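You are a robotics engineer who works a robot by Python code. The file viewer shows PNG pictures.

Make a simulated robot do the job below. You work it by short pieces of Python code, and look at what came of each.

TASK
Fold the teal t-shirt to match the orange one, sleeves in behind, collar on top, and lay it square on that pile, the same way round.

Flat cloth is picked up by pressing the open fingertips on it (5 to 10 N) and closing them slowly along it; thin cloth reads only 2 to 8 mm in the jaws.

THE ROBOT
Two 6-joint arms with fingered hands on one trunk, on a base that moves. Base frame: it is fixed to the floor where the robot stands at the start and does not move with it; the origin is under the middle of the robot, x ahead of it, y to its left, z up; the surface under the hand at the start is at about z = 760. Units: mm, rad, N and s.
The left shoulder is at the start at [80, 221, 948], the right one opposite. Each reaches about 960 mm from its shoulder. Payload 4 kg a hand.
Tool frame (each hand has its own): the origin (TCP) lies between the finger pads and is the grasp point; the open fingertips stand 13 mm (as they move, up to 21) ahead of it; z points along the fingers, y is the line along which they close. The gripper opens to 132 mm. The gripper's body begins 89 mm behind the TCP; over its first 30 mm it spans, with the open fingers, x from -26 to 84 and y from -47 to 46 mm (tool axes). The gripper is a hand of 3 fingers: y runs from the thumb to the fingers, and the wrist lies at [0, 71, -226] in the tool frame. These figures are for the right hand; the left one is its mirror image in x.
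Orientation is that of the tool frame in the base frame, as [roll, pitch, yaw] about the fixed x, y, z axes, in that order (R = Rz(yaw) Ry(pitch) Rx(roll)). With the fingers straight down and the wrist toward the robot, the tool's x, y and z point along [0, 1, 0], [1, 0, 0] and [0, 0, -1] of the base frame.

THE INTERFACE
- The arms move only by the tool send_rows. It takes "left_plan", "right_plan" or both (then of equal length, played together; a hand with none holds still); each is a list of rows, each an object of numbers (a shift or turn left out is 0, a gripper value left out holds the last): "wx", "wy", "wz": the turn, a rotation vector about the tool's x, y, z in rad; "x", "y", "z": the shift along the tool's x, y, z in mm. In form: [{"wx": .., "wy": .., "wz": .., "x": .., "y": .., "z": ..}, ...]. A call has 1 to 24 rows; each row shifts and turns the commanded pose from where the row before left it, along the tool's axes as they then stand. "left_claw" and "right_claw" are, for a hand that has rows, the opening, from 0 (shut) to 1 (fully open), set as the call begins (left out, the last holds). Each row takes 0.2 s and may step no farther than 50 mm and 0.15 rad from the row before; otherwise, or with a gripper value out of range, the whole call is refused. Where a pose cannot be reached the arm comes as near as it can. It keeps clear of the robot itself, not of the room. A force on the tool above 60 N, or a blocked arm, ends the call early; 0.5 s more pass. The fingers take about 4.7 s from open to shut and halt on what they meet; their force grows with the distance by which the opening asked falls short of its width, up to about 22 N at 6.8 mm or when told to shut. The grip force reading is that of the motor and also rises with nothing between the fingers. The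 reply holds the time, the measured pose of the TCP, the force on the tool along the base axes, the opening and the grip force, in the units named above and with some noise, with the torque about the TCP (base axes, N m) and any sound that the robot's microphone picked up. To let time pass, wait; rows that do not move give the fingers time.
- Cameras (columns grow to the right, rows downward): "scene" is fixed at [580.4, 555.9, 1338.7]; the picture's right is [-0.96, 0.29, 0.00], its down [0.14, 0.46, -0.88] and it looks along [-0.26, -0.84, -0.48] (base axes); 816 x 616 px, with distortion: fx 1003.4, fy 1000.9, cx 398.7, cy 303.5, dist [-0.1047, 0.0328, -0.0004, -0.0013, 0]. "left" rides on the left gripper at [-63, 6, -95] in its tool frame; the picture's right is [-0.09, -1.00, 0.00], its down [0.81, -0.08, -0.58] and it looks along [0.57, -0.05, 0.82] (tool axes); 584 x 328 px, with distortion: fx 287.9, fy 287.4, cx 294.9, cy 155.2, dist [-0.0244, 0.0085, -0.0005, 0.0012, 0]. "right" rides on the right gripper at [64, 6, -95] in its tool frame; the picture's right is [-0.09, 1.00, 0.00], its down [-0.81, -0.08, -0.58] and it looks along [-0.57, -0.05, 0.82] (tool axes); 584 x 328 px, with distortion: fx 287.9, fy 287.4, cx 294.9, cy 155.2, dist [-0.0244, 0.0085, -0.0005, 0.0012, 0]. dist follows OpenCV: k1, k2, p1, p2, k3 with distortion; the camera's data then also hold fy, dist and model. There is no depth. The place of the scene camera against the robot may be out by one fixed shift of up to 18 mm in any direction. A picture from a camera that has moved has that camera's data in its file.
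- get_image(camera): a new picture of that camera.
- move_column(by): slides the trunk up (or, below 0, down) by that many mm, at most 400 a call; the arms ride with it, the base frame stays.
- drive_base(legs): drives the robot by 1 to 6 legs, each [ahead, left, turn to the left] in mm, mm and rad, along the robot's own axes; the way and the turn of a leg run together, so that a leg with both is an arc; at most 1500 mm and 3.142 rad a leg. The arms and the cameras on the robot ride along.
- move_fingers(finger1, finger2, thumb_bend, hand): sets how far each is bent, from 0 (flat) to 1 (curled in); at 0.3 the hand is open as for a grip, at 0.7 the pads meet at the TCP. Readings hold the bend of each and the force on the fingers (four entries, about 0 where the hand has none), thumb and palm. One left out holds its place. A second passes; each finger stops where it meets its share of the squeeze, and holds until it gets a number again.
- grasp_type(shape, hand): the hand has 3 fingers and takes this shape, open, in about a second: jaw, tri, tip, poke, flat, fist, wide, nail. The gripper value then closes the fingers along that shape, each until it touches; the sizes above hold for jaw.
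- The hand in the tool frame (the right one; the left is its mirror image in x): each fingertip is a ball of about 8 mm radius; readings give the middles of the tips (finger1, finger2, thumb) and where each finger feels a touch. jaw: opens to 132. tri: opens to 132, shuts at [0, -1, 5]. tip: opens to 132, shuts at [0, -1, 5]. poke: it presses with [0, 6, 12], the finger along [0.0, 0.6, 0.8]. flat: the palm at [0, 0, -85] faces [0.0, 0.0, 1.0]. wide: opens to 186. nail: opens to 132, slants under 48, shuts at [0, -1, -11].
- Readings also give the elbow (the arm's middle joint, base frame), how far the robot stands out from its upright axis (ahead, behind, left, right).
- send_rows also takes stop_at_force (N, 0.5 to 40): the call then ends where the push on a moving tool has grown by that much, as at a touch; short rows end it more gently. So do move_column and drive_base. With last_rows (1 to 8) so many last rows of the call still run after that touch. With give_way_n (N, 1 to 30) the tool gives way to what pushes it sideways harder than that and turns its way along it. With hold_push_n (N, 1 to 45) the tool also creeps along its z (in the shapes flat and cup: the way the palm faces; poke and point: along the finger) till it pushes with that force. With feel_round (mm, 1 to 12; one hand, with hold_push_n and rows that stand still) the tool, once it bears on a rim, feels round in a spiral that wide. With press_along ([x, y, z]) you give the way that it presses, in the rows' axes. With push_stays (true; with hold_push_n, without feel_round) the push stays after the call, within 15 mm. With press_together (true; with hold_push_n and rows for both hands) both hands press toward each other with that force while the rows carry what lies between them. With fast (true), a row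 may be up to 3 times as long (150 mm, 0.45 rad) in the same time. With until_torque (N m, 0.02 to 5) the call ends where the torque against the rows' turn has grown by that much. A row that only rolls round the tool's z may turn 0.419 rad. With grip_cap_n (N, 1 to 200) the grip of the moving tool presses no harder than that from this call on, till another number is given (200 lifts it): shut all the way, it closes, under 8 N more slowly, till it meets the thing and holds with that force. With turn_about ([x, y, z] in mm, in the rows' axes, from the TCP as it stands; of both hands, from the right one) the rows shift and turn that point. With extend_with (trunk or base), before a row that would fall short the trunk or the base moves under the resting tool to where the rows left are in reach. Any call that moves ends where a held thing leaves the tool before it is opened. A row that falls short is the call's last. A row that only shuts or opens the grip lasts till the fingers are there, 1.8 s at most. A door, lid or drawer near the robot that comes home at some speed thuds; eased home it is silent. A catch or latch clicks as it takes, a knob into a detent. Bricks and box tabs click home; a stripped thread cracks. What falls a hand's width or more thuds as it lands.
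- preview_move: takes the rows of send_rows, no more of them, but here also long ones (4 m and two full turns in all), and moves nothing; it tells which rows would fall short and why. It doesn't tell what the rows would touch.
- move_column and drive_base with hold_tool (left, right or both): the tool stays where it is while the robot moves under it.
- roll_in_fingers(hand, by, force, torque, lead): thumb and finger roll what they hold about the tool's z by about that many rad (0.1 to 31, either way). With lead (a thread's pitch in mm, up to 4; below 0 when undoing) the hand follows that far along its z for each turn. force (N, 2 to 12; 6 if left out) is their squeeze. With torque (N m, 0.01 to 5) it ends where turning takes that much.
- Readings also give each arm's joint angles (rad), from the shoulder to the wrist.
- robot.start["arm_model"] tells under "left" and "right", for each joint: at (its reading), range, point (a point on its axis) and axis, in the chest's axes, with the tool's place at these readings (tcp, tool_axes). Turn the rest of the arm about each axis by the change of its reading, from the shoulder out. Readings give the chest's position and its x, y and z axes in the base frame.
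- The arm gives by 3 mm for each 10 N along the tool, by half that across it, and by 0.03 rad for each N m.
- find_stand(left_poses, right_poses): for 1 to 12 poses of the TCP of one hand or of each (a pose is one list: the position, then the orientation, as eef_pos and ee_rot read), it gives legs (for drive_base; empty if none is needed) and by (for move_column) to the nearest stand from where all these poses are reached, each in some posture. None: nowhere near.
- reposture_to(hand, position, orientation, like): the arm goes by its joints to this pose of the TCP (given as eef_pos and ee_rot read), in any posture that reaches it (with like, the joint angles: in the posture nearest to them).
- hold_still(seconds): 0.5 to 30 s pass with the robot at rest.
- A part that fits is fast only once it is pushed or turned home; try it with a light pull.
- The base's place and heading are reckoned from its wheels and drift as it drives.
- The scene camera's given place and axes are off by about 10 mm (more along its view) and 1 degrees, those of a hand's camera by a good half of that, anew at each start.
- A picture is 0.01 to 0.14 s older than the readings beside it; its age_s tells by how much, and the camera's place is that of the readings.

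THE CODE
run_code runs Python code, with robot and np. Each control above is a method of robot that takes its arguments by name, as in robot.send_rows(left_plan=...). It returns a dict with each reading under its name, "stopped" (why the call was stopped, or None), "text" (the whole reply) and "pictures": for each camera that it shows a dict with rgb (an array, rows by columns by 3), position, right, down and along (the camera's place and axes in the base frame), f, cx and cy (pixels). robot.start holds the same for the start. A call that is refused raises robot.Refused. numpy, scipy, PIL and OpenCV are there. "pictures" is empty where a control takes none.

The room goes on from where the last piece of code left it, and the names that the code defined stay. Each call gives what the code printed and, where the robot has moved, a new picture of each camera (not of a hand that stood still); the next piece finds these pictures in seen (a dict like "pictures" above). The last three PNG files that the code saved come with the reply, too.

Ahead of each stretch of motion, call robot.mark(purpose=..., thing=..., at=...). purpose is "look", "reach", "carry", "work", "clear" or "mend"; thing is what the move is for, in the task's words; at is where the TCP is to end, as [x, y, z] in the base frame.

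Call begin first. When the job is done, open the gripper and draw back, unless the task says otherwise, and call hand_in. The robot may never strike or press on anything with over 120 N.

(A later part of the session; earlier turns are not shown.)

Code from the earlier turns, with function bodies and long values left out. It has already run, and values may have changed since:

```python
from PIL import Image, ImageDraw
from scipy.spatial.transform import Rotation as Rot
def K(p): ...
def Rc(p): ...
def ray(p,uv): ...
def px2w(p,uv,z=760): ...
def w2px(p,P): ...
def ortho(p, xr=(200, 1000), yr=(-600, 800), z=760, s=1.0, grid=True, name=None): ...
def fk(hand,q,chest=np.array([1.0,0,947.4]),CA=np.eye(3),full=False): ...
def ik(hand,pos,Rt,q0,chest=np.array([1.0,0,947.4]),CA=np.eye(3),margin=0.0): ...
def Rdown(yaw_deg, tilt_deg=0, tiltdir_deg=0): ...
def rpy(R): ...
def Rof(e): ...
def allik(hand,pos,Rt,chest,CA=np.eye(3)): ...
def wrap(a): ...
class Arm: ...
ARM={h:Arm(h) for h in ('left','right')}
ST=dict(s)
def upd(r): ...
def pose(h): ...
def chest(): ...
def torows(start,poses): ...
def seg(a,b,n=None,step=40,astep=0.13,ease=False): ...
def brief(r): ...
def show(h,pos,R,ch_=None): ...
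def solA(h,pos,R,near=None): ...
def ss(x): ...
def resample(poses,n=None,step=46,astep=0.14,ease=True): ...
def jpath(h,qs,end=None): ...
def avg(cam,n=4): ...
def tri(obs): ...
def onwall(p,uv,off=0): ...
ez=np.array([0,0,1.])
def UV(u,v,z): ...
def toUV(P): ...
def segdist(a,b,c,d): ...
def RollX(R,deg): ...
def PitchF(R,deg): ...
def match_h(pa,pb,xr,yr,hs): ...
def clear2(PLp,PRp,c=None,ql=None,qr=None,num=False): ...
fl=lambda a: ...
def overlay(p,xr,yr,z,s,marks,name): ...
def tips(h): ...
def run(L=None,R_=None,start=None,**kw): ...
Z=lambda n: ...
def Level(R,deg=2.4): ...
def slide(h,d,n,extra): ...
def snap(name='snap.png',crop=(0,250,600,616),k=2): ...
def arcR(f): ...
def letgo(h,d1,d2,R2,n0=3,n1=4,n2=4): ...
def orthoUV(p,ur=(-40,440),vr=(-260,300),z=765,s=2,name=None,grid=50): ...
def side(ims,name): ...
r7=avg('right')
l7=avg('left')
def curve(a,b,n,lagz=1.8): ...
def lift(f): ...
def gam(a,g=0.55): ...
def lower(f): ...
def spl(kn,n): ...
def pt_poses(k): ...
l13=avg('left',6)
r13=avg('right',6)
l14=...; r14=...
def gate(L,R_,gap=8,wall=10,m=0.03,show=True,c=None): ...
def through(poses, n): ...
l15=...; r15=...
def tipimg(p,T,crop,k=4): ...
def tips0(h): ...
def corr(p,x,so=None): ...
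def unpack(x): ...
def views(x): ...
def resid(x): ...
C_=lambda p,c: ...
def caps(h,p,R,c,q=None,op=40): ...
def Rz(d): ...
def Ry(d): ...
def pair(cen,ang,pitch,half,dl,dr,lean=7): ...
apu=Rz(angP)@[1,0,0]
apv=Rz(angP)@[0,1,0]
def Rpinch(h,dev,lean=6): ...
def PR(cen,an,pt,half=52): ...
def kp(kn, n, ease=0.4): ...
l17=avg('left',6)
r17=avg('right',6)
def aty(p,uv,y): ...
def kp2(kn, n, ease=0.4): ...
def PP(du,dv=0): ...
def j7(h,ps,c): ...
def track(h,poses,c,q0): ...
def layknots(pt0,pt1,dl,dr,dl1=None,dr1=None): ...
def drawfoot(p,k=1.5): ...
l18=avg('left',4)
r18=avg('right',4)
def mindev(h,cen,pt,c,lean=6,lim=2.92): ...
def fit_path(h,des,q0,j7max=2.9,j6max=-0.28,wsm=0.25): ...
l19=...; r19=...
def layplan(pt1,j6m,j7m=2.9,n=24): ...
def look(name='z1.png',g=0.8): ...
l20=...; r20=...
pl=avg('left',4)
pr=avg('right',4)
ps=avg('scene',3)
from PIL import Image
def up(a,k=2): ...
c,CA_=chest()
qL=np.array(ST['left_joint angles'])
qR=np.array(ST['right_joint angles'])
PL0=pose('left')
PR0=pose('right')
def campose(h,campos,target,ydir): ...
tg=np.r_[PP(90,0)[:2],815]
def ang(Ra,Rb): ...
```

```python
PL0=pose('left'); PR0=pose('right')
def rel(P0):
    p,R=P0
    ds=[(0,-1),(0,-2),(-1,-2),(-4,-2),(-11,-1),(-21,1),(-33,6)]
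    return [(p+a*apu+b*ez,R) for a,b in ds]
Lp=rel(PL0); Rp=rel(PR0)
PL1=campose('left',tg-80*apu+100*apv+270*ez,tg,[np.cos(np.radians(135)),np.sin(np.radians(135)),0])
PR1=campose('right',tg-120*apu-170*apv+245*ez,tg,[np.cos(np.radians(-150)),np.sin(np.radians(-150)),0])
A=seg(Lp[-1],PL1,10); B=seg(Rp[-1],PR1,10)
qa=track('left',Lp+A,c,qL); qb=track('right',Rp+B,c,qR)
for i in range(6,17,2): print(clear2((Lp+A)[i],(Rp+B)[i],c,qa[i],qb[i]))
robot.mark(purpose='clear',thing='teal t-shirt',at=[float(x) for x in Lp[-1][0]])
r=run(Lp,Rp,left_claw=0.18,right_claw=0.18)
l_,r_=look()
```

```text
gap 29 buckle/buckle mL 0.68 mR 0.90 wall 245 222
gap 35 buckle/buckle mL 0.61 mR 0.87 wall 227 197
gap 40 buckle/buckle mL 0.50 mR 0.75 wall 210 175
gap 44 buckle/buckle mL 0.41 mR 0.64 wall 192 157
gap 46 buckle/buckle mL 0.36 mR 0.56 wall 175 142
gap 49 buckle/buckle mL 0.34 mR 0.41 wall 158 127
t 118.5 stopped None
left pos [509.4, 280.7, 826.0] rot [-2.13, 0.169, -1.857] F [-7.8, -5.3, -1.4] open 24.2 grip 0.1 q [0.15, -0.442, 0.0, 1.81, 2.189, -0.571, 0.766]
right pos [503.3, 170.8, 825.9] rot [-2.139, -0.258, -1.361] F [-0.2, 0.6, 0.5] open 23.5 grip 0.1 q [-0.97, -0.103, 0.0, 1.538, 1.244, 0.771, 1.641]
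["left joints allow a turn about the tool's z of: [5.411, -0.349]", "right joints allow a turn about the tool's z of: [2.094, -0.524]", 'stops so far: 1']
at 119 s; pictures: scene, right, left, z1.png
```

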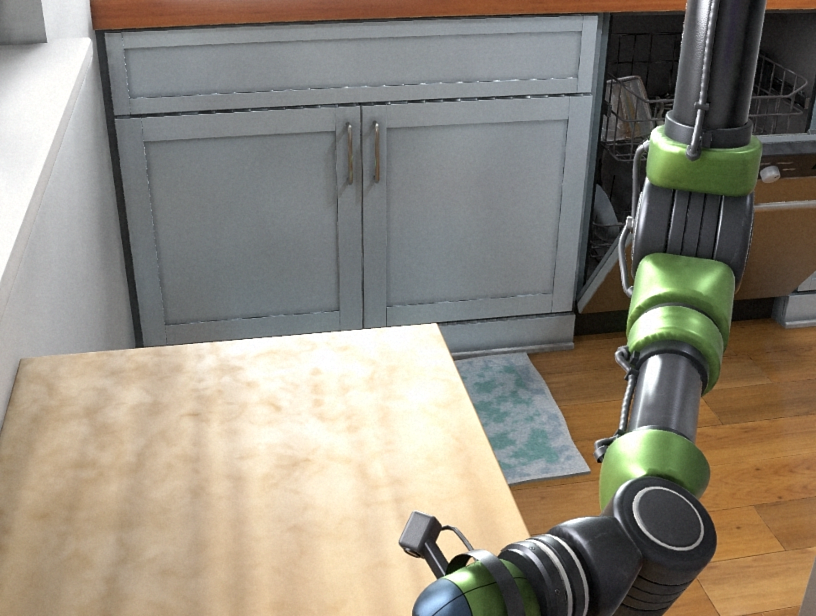

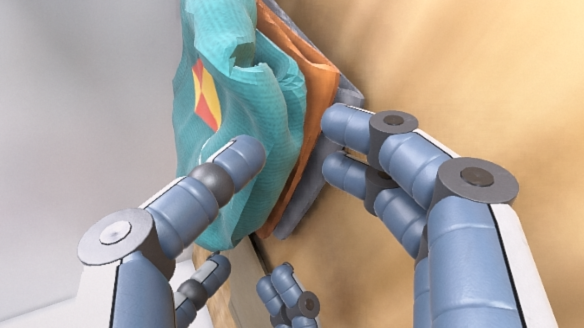

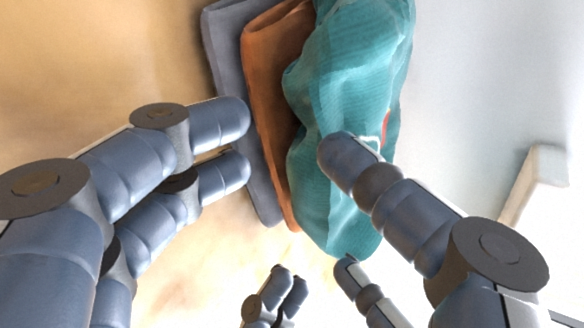

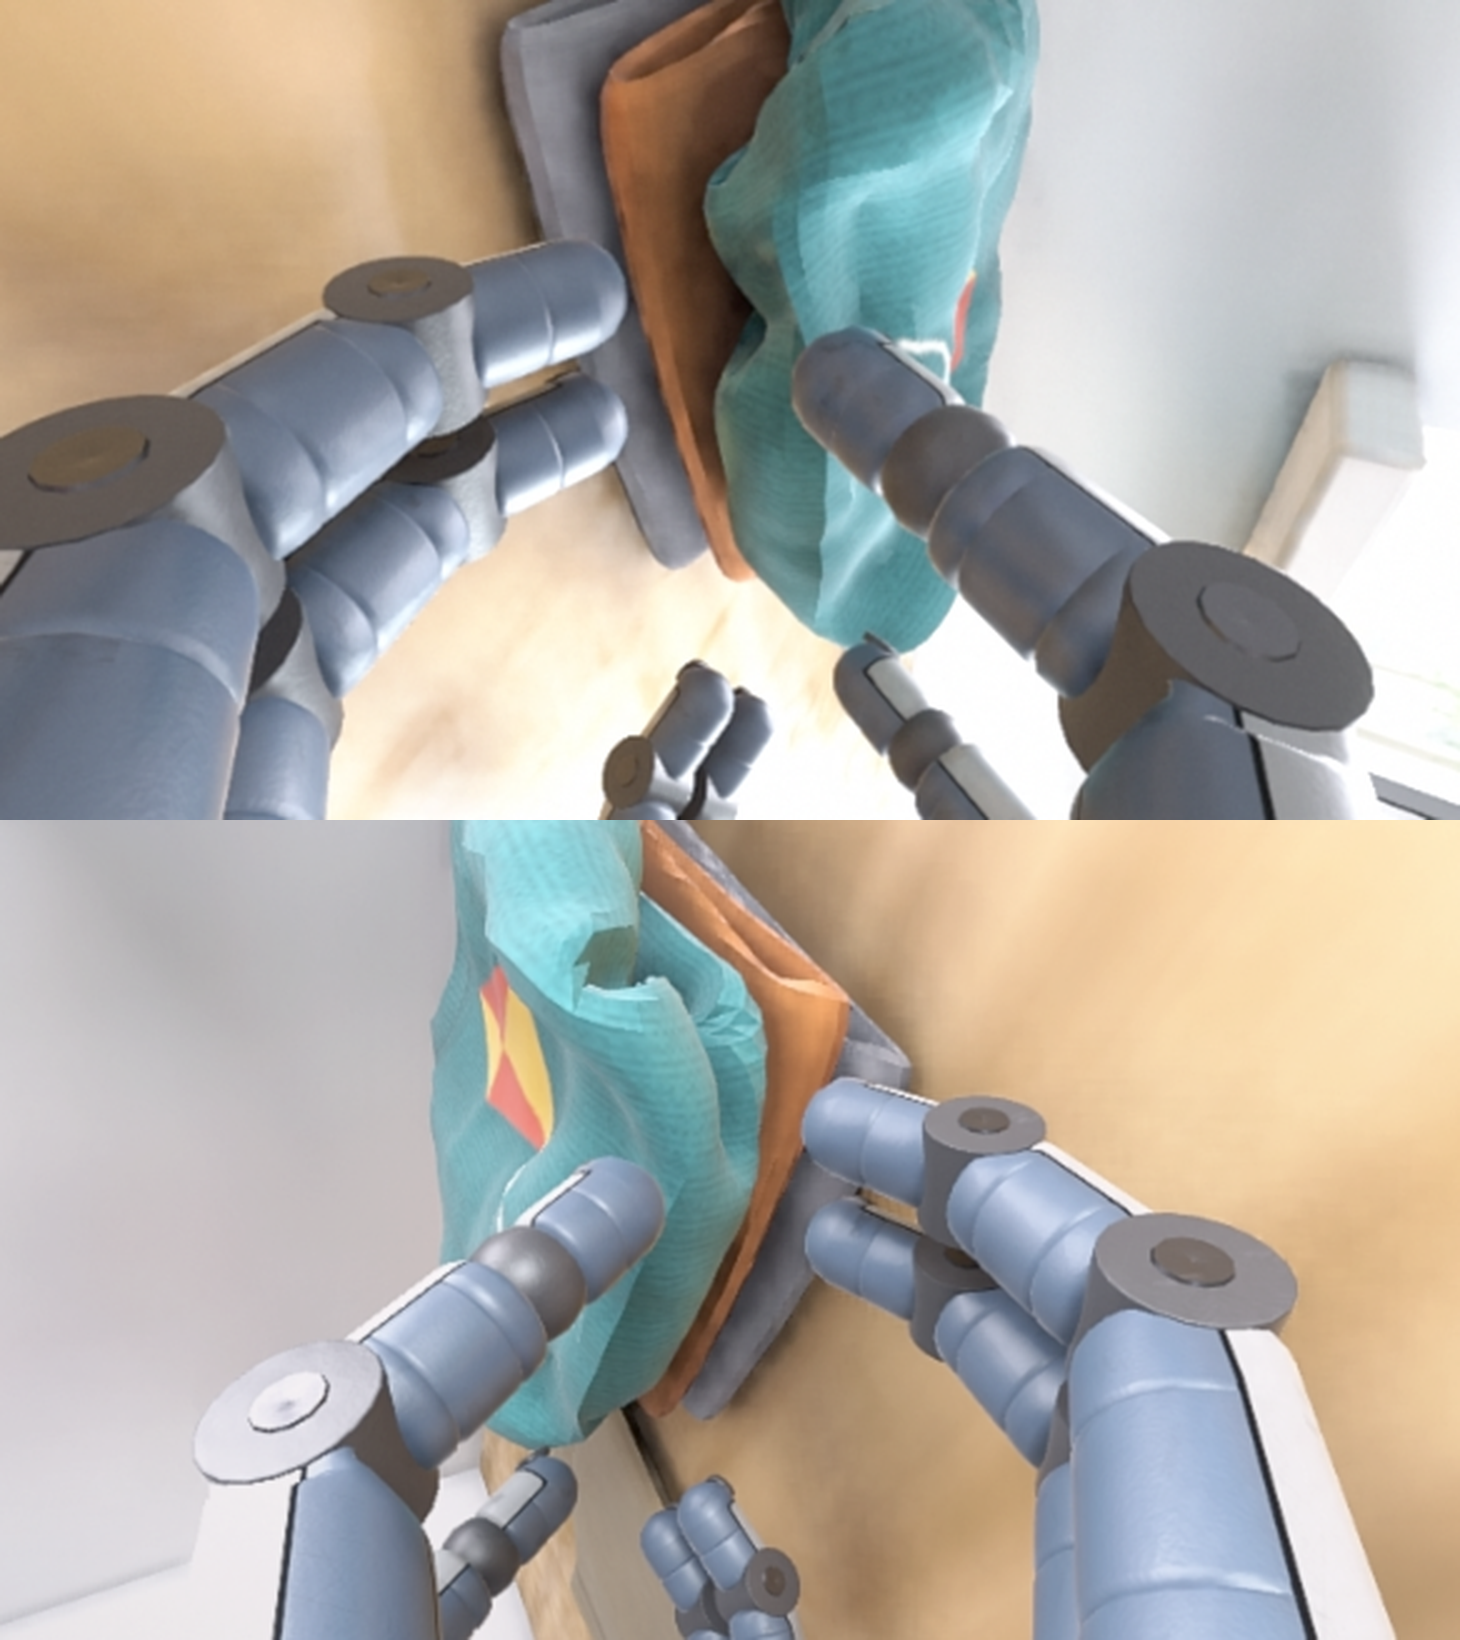

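```python
near=(l_,r_)
PL0=pose('left'); PR0=pose('right')
def riseto(P0,P1,n=12):
    pm=P0[0]+(P1[0]-P0[0])*np.array([0.15,0.4,0.6])
    Rm=seg(P0,P1,2)[0][1]
    return through([P0,(pm,Rm),P1],n)
A=riseto(PL0,PL1); B=riseto(PR0,PR1)
qL=np.array(ST['left_joint angles']); qR=np.array(ST['right_joint angles'])
qa=track('left',A,c,qL); qb=track('right',B,c,qR)
ok=min(clear2(A[i],B[i],c,qa[i],qb[i],num=True)[0] for i in range(12)); print('gap',ok)
assert ok>20
robot.mark(purpose='clear',thing='teal t-shirt',at=[float(x) for x in PL1[0]])
r=run(A,B,left_claw=1.0,right_claw=1.0)
l_,r_=look()
```

```text
gap 29.471780597839
t 121.5 stopped None
left pos [590.2, 284.7, 981.9] rot [-2.705, 0.482, -2.108] F [-8.2, -4.6, -1.4] open 131.1 grip 0.1 q [-0.028, -0.042, 0.0, 2.232, 0.323, -1.04, 2.334]
right pos [552.5, 110.4, 971.7] rot [-2.563, -0.204, -1.383] F [-0.1, 1.4, 0.4] open 131.6 grip 0.0 q [-0.717, 0.049, 0.0, 2.068, 2.454, 1.009, 0.386]
["left joints allow a turn about the tool's z of: [1.396, -0.349]", "right joints allow a turn about the tool's z of: [1.745, -0.349]", 'stops so far: 1']
at 122 s; pictures: scene, right, left, z1.png
```

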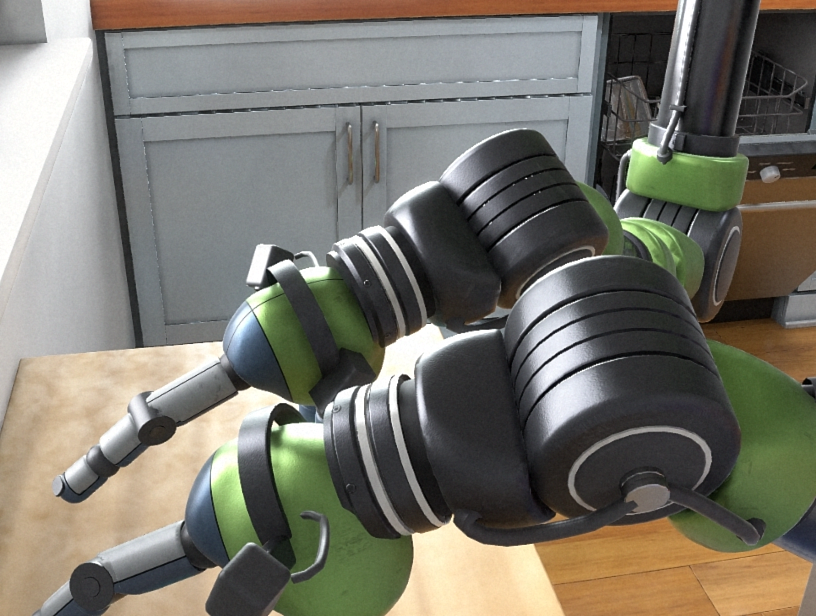

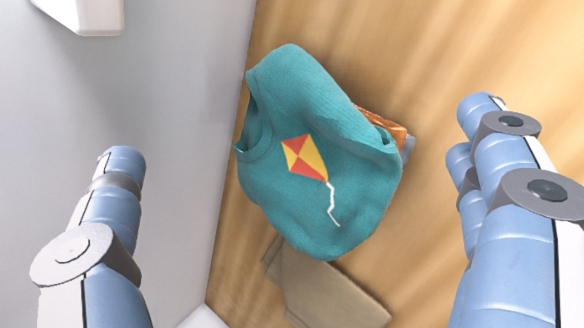

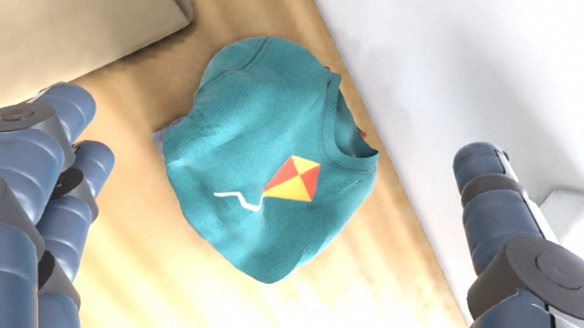

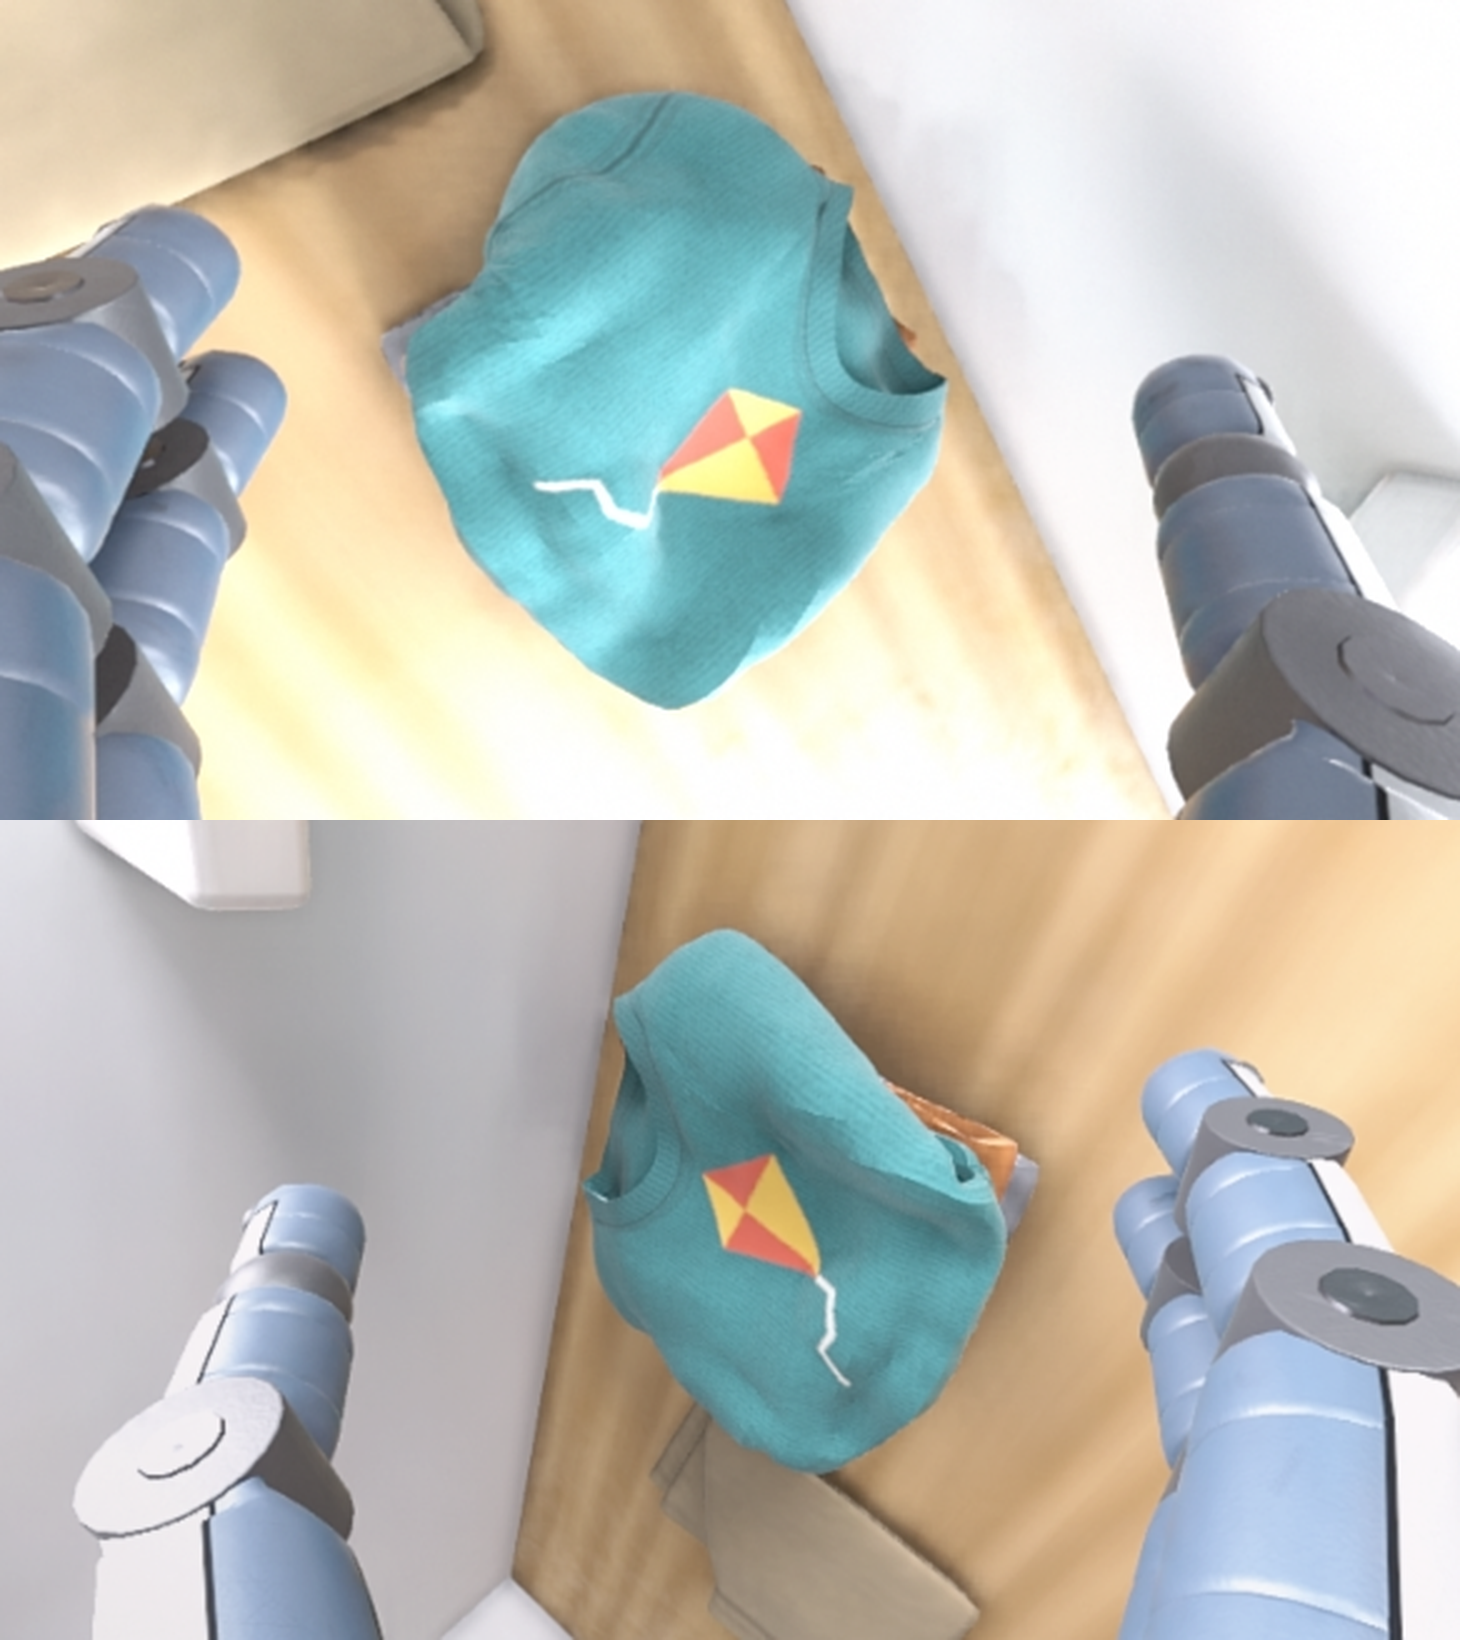

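```python
top1=(avg('left',8),avg('right',8))
cl,cr=C_(top1[0],'left'),C_(top1[1],'right')
ims=[]
for p in (cl,cr):
    I=orthoUV(p,(160,460),(220,560),z=825,s=2.4,grid=50)
    d=ImageDraw.Draw(I,'RGBA')
    pts=[(208,304),(208,461),(376,472),(394,434),(401,341),(376,300),(208,304)]
    d.line([((560-v)*2.4,(460-u)*2.4) for u,v in pts],fill=(255,120,0,255),width=2)
    ims.append(I)
side(ims,'o1.png')
def crop(p,box,k=5,g=0.9):
    I=Image.fromarray(gam(p['rgb'],g)).crop(box); I=I.resize((I.width*k,I.height*k),Image.LANCZOS)
    d=ImageDraw.Draw(I,'RGBA')
    for x in range(int(np.ceil(box[0]/20))*20,box[2],20):
        d.line([((x-box[0]+.5)*k,0),((x-box[0]+.5)*k,8)],fill=(255,0,0,255)); d.text(((x-box[0])*k,10),str(x),fill=(255,0,0,255))
    for y in range(int(np.ceil(box[1]/20))*20,box[3],20):
        d.line([(0,(y-box[1]+.5)*k),(8,(y-box[1]+.5)*k)],fill=(255,0,0,255)); d.text((10,(y-box[1])*k),str(y),fill=(255,0,0,255))
    return I
crop(cl,(140,20,400,300),4).save('cl.png'); crop(cr,(210,30,440,280),4).save('cr.png')
```

```text
at 122 s; pictures: o1.png, cl.png, cr.png
```

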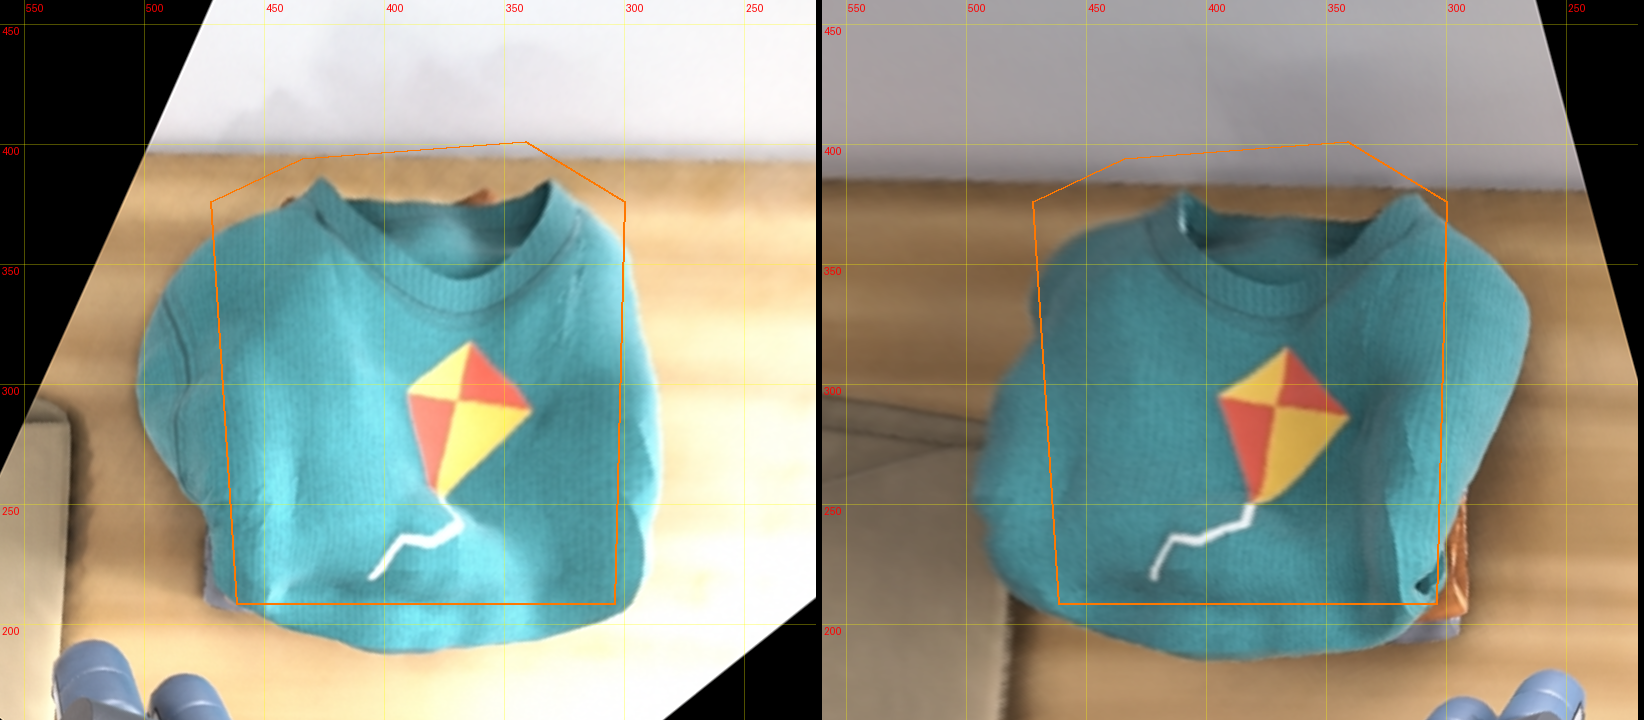

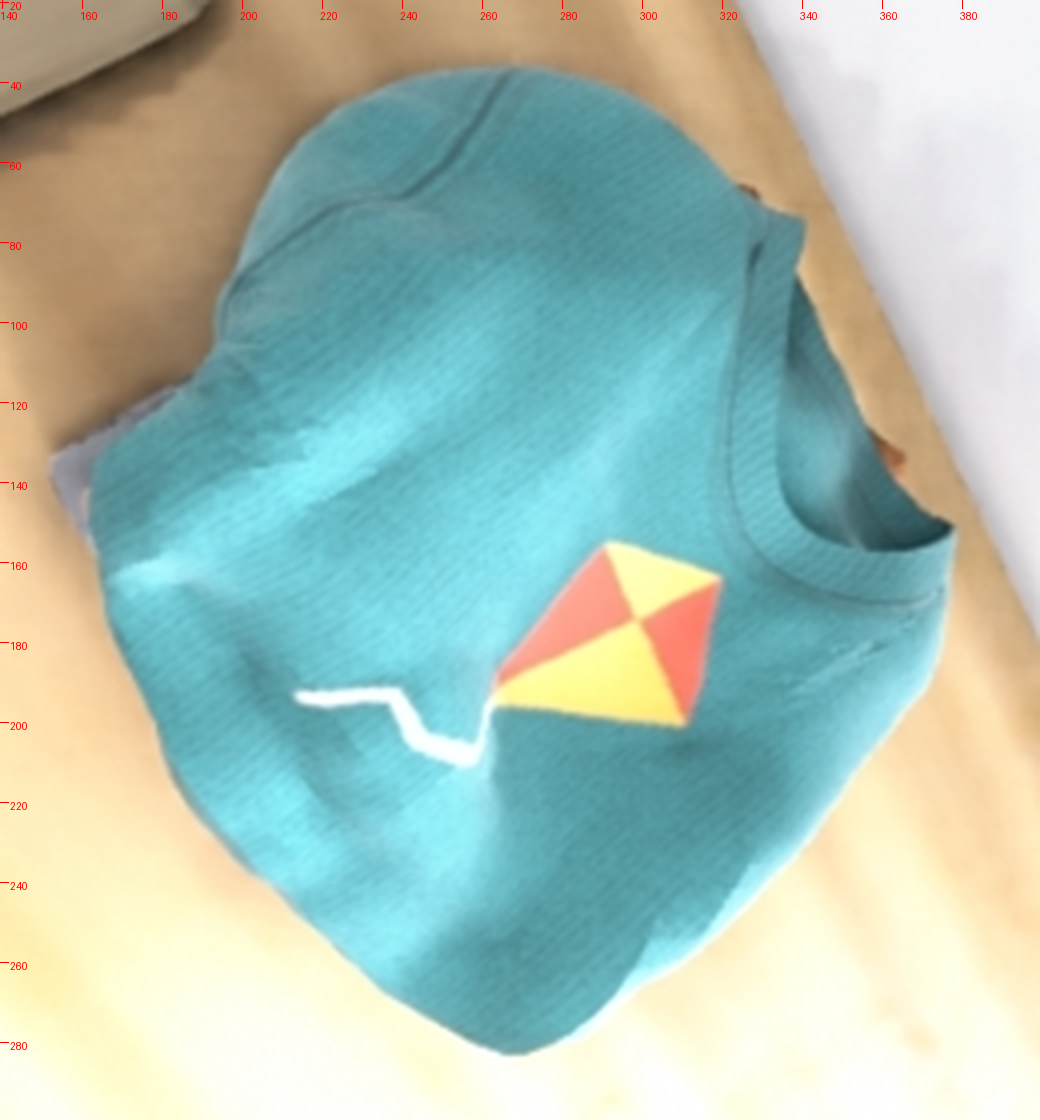

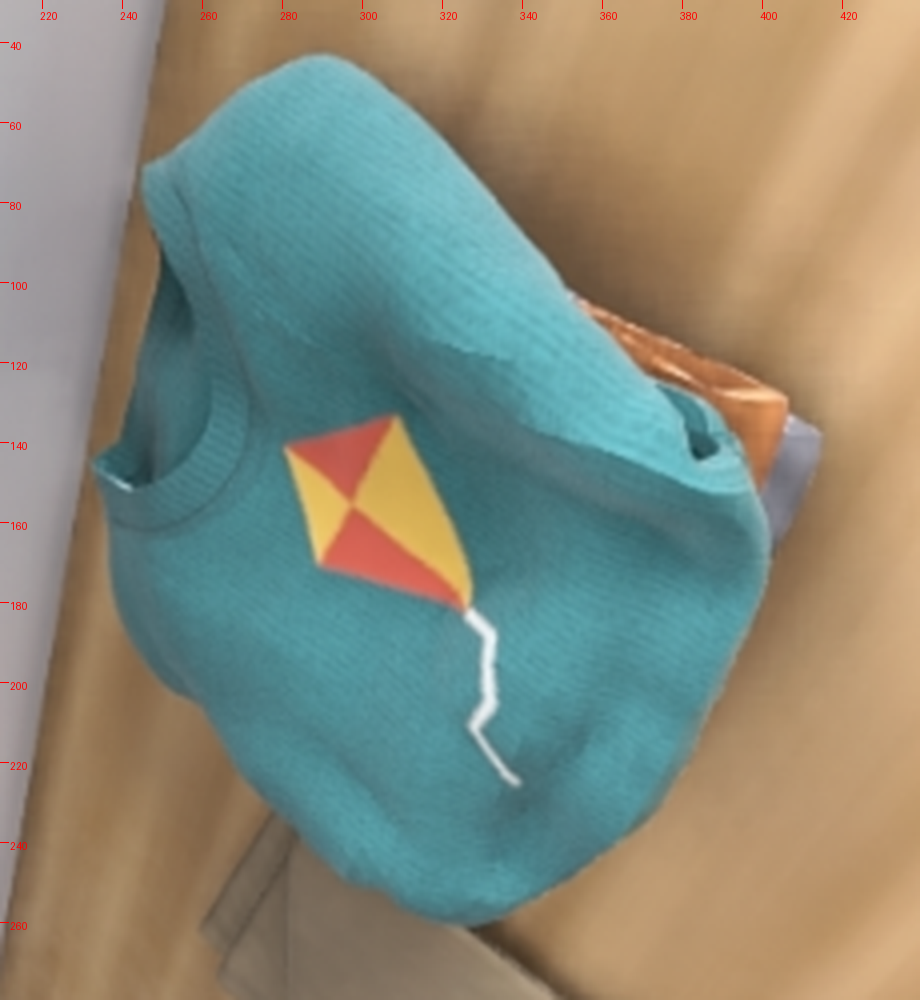

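```python
for nm,a,b in [('collarR',(378,151),(245,72)),('collarL',(340,75),(233,146)),('kite c',(299,174),(298,156)),('kite top',(319,163.5),(280.5,141)),('kite L',(291,155),(289.5,170.5)),('kite R',(311,200.5),(308.5,133)),('kite bot',(263,193),(326,181)),('tail',(213,193),(339,225)),('tail2',(238,193),(328,211))]:
    X,e=tri([(cl,np.array(a,float)),(cr,np.array(b,float))]); print(nm,np.round(toUV(X)),X[2].round(),e)
print('cams',toUV(np.array(cl['position'])),cl['position'],toUV(np.array(cr['position'])),cr['position'])
for z in (790,805,820):
    print(z,'Rsh',[np.round(toUV(np.ravel(px2w(cr,[q],z)))) for q in [(290,43),(270,52),(310,52),(330,76),(350,101),(375,126)]])
    print(z,'Lsh',[np.round(toUV(np.ravel(px2w(cl,[q],z)))) for q in [(300,44),(268,36),(235,41),(212,56),(197,85),(190,112)]])
ims=[]
for p in (C_(near[0],'left'),C_(near[1],'right')):
    pass
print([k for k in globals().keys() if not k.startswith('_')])
```

```text
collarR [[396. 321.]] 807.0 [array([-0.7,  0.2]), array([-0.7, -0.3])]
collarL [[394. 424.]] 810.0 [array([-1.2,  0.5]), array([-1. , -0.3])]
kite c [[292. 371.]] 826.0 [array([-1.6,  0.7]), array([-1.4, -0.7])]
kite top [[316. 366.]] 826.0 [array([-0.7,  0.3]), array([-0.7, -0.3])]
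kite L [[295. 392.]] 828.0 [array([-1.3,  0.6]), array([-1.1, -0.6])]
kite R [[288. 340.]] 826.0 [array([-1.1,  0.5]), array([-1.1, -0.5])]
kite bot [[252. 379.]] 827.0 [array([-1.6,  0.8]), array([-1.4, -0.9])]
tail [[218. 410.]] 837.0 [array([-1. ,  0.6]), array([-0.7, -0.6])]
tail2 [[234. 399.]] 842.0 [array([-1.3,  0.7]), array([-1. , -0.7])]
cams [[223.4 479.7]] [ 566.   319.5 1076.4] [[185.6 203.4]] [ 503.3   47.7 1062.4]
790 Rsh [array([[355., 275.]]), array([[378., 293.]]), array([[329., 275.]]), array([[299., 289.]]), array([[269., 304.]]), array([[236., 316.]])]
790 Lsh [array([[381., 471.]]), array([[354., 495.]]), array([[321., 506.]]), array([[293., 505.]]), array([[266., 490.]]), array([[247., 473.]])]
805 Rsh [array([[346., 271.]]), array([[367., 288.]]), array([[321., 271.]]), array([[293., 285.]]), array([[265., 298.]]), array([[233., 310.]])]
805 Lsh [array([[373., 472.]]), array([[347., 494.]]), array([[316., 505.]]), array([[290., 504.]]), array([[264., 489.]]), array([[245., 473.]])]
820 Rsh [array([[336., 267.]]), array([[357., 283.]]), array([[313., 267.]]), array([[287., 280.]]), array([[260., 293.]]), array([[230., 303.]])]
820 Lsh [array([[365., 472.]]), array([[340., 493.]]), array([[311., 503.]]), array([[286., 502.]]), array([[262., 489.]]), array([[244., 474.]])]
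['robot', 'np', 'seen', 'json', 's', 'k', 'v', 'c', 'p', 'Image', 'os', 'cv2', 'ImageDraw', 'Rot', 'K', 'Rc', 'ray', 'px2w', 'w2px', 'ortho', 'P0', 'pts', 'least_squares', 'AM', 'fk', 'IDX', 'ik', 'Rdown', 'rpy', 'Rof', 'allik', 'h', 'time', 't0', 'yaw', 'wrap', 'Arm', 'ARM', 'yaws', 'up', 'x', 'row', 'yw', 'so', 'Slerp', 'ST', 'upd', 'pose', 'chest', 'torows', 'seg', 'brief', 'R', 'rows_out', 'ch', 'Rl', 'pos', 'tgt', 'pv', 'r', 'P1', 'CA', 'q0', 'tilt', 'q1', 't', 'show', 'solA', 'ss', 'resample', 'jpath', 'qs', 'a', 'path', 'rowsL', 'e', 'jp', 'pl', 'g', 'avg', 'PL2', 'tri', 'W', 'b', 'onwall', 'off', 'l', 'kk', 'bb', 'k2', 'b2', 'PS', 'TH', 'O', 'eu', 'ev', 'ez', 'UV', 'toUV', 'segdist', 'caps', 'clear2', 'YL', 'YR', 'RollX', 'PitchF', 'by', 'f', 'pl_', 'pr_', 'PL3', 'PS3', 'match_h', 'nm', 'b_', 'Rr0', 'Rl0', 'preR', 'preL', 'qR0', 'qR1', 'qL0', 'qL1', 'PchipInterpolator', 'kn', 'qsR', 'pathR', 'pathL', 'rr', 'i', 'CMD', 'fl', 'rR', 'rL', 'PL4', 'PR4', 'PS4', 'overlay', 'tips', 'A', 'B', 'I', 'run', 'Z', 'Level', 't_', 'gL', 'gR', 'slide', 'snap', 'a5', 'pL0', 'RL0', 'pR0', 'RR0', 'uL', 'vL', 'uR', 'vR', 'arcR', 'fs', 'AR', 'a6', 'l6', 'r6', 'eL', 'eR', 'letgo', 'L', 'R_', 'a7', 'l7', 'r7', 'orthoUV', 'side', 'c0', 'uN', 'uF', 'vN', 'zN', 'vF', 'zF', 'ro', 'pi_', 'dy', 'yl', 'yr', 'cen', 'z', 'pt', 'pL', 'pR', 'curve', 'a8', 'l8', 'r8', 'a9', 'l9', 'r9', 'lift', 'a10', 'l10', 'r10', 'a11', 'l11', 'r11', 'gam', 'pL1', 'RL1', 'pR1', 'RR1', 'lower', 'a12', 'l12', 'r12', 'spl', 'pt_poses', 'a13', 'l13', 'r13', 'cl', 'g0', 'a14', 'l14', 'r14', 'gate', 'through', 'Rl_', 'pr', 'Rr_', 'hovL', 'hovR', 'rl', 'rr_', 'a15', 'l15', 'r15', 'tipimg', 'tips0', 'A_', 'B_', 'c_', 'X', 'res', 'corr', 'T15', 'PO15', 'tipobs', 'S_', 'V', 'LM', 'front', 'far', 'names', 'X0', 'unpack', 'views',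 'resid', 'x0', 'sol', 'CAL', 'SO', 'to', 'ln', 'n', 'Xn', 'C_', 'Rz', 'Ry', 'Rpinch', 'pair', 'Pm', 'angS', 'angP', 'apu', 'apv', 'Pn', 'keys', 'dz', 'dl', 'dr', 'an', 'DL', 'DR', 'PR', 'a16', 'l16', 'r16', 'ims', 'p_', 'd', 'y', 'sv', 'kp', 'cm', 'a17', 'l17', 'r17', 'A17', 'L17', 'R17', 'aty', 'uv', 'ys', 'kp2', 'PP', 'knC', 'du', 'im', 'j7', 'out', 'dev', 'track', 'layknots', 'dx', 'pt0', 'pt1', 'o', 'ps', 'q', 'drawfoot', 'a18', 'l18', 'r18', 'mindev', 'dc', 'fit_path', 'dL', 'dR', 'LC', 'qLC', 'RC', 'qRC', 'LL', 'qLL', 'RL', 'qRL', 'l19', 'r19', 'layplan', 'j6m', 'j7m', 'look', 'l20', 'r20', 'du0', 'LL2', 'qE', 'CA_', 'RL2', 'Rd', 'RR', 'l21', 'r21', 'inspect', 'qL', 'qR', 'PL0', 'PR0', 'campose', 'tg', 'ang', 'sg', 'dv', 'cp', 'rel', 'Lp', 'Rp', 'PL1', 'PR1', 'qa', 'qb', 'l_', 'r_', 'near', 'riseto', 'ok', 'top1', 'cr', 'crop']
at 122 s; pictures: none, as the robot has not moved
```

```python
import time
def sheet(ps,name,k=1.4,cols=2,g=0.8):
    w,h=int(584*k),int(328*k); rows=(len(ps)+cols-1)//cols
    I=Image.new('RGB',(w*cols,h*rows))
    for i,p in enumerate(ps): I.paste(Image.fromarray(gam(p['rgb'],g)).resize((w,h),Image.LANCZOS),((i%cols)*w,(i//cols)*h))
    I.save(name)
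sheet([l7,r7,l13,r13,l14,r14,l15,r15],'a1.png')
sheet([l17,r17,l18,r18,l19,r19,l20,r20],'a2.png')
```

```text
at 122 s; pictures: a1.png, a2.png
```

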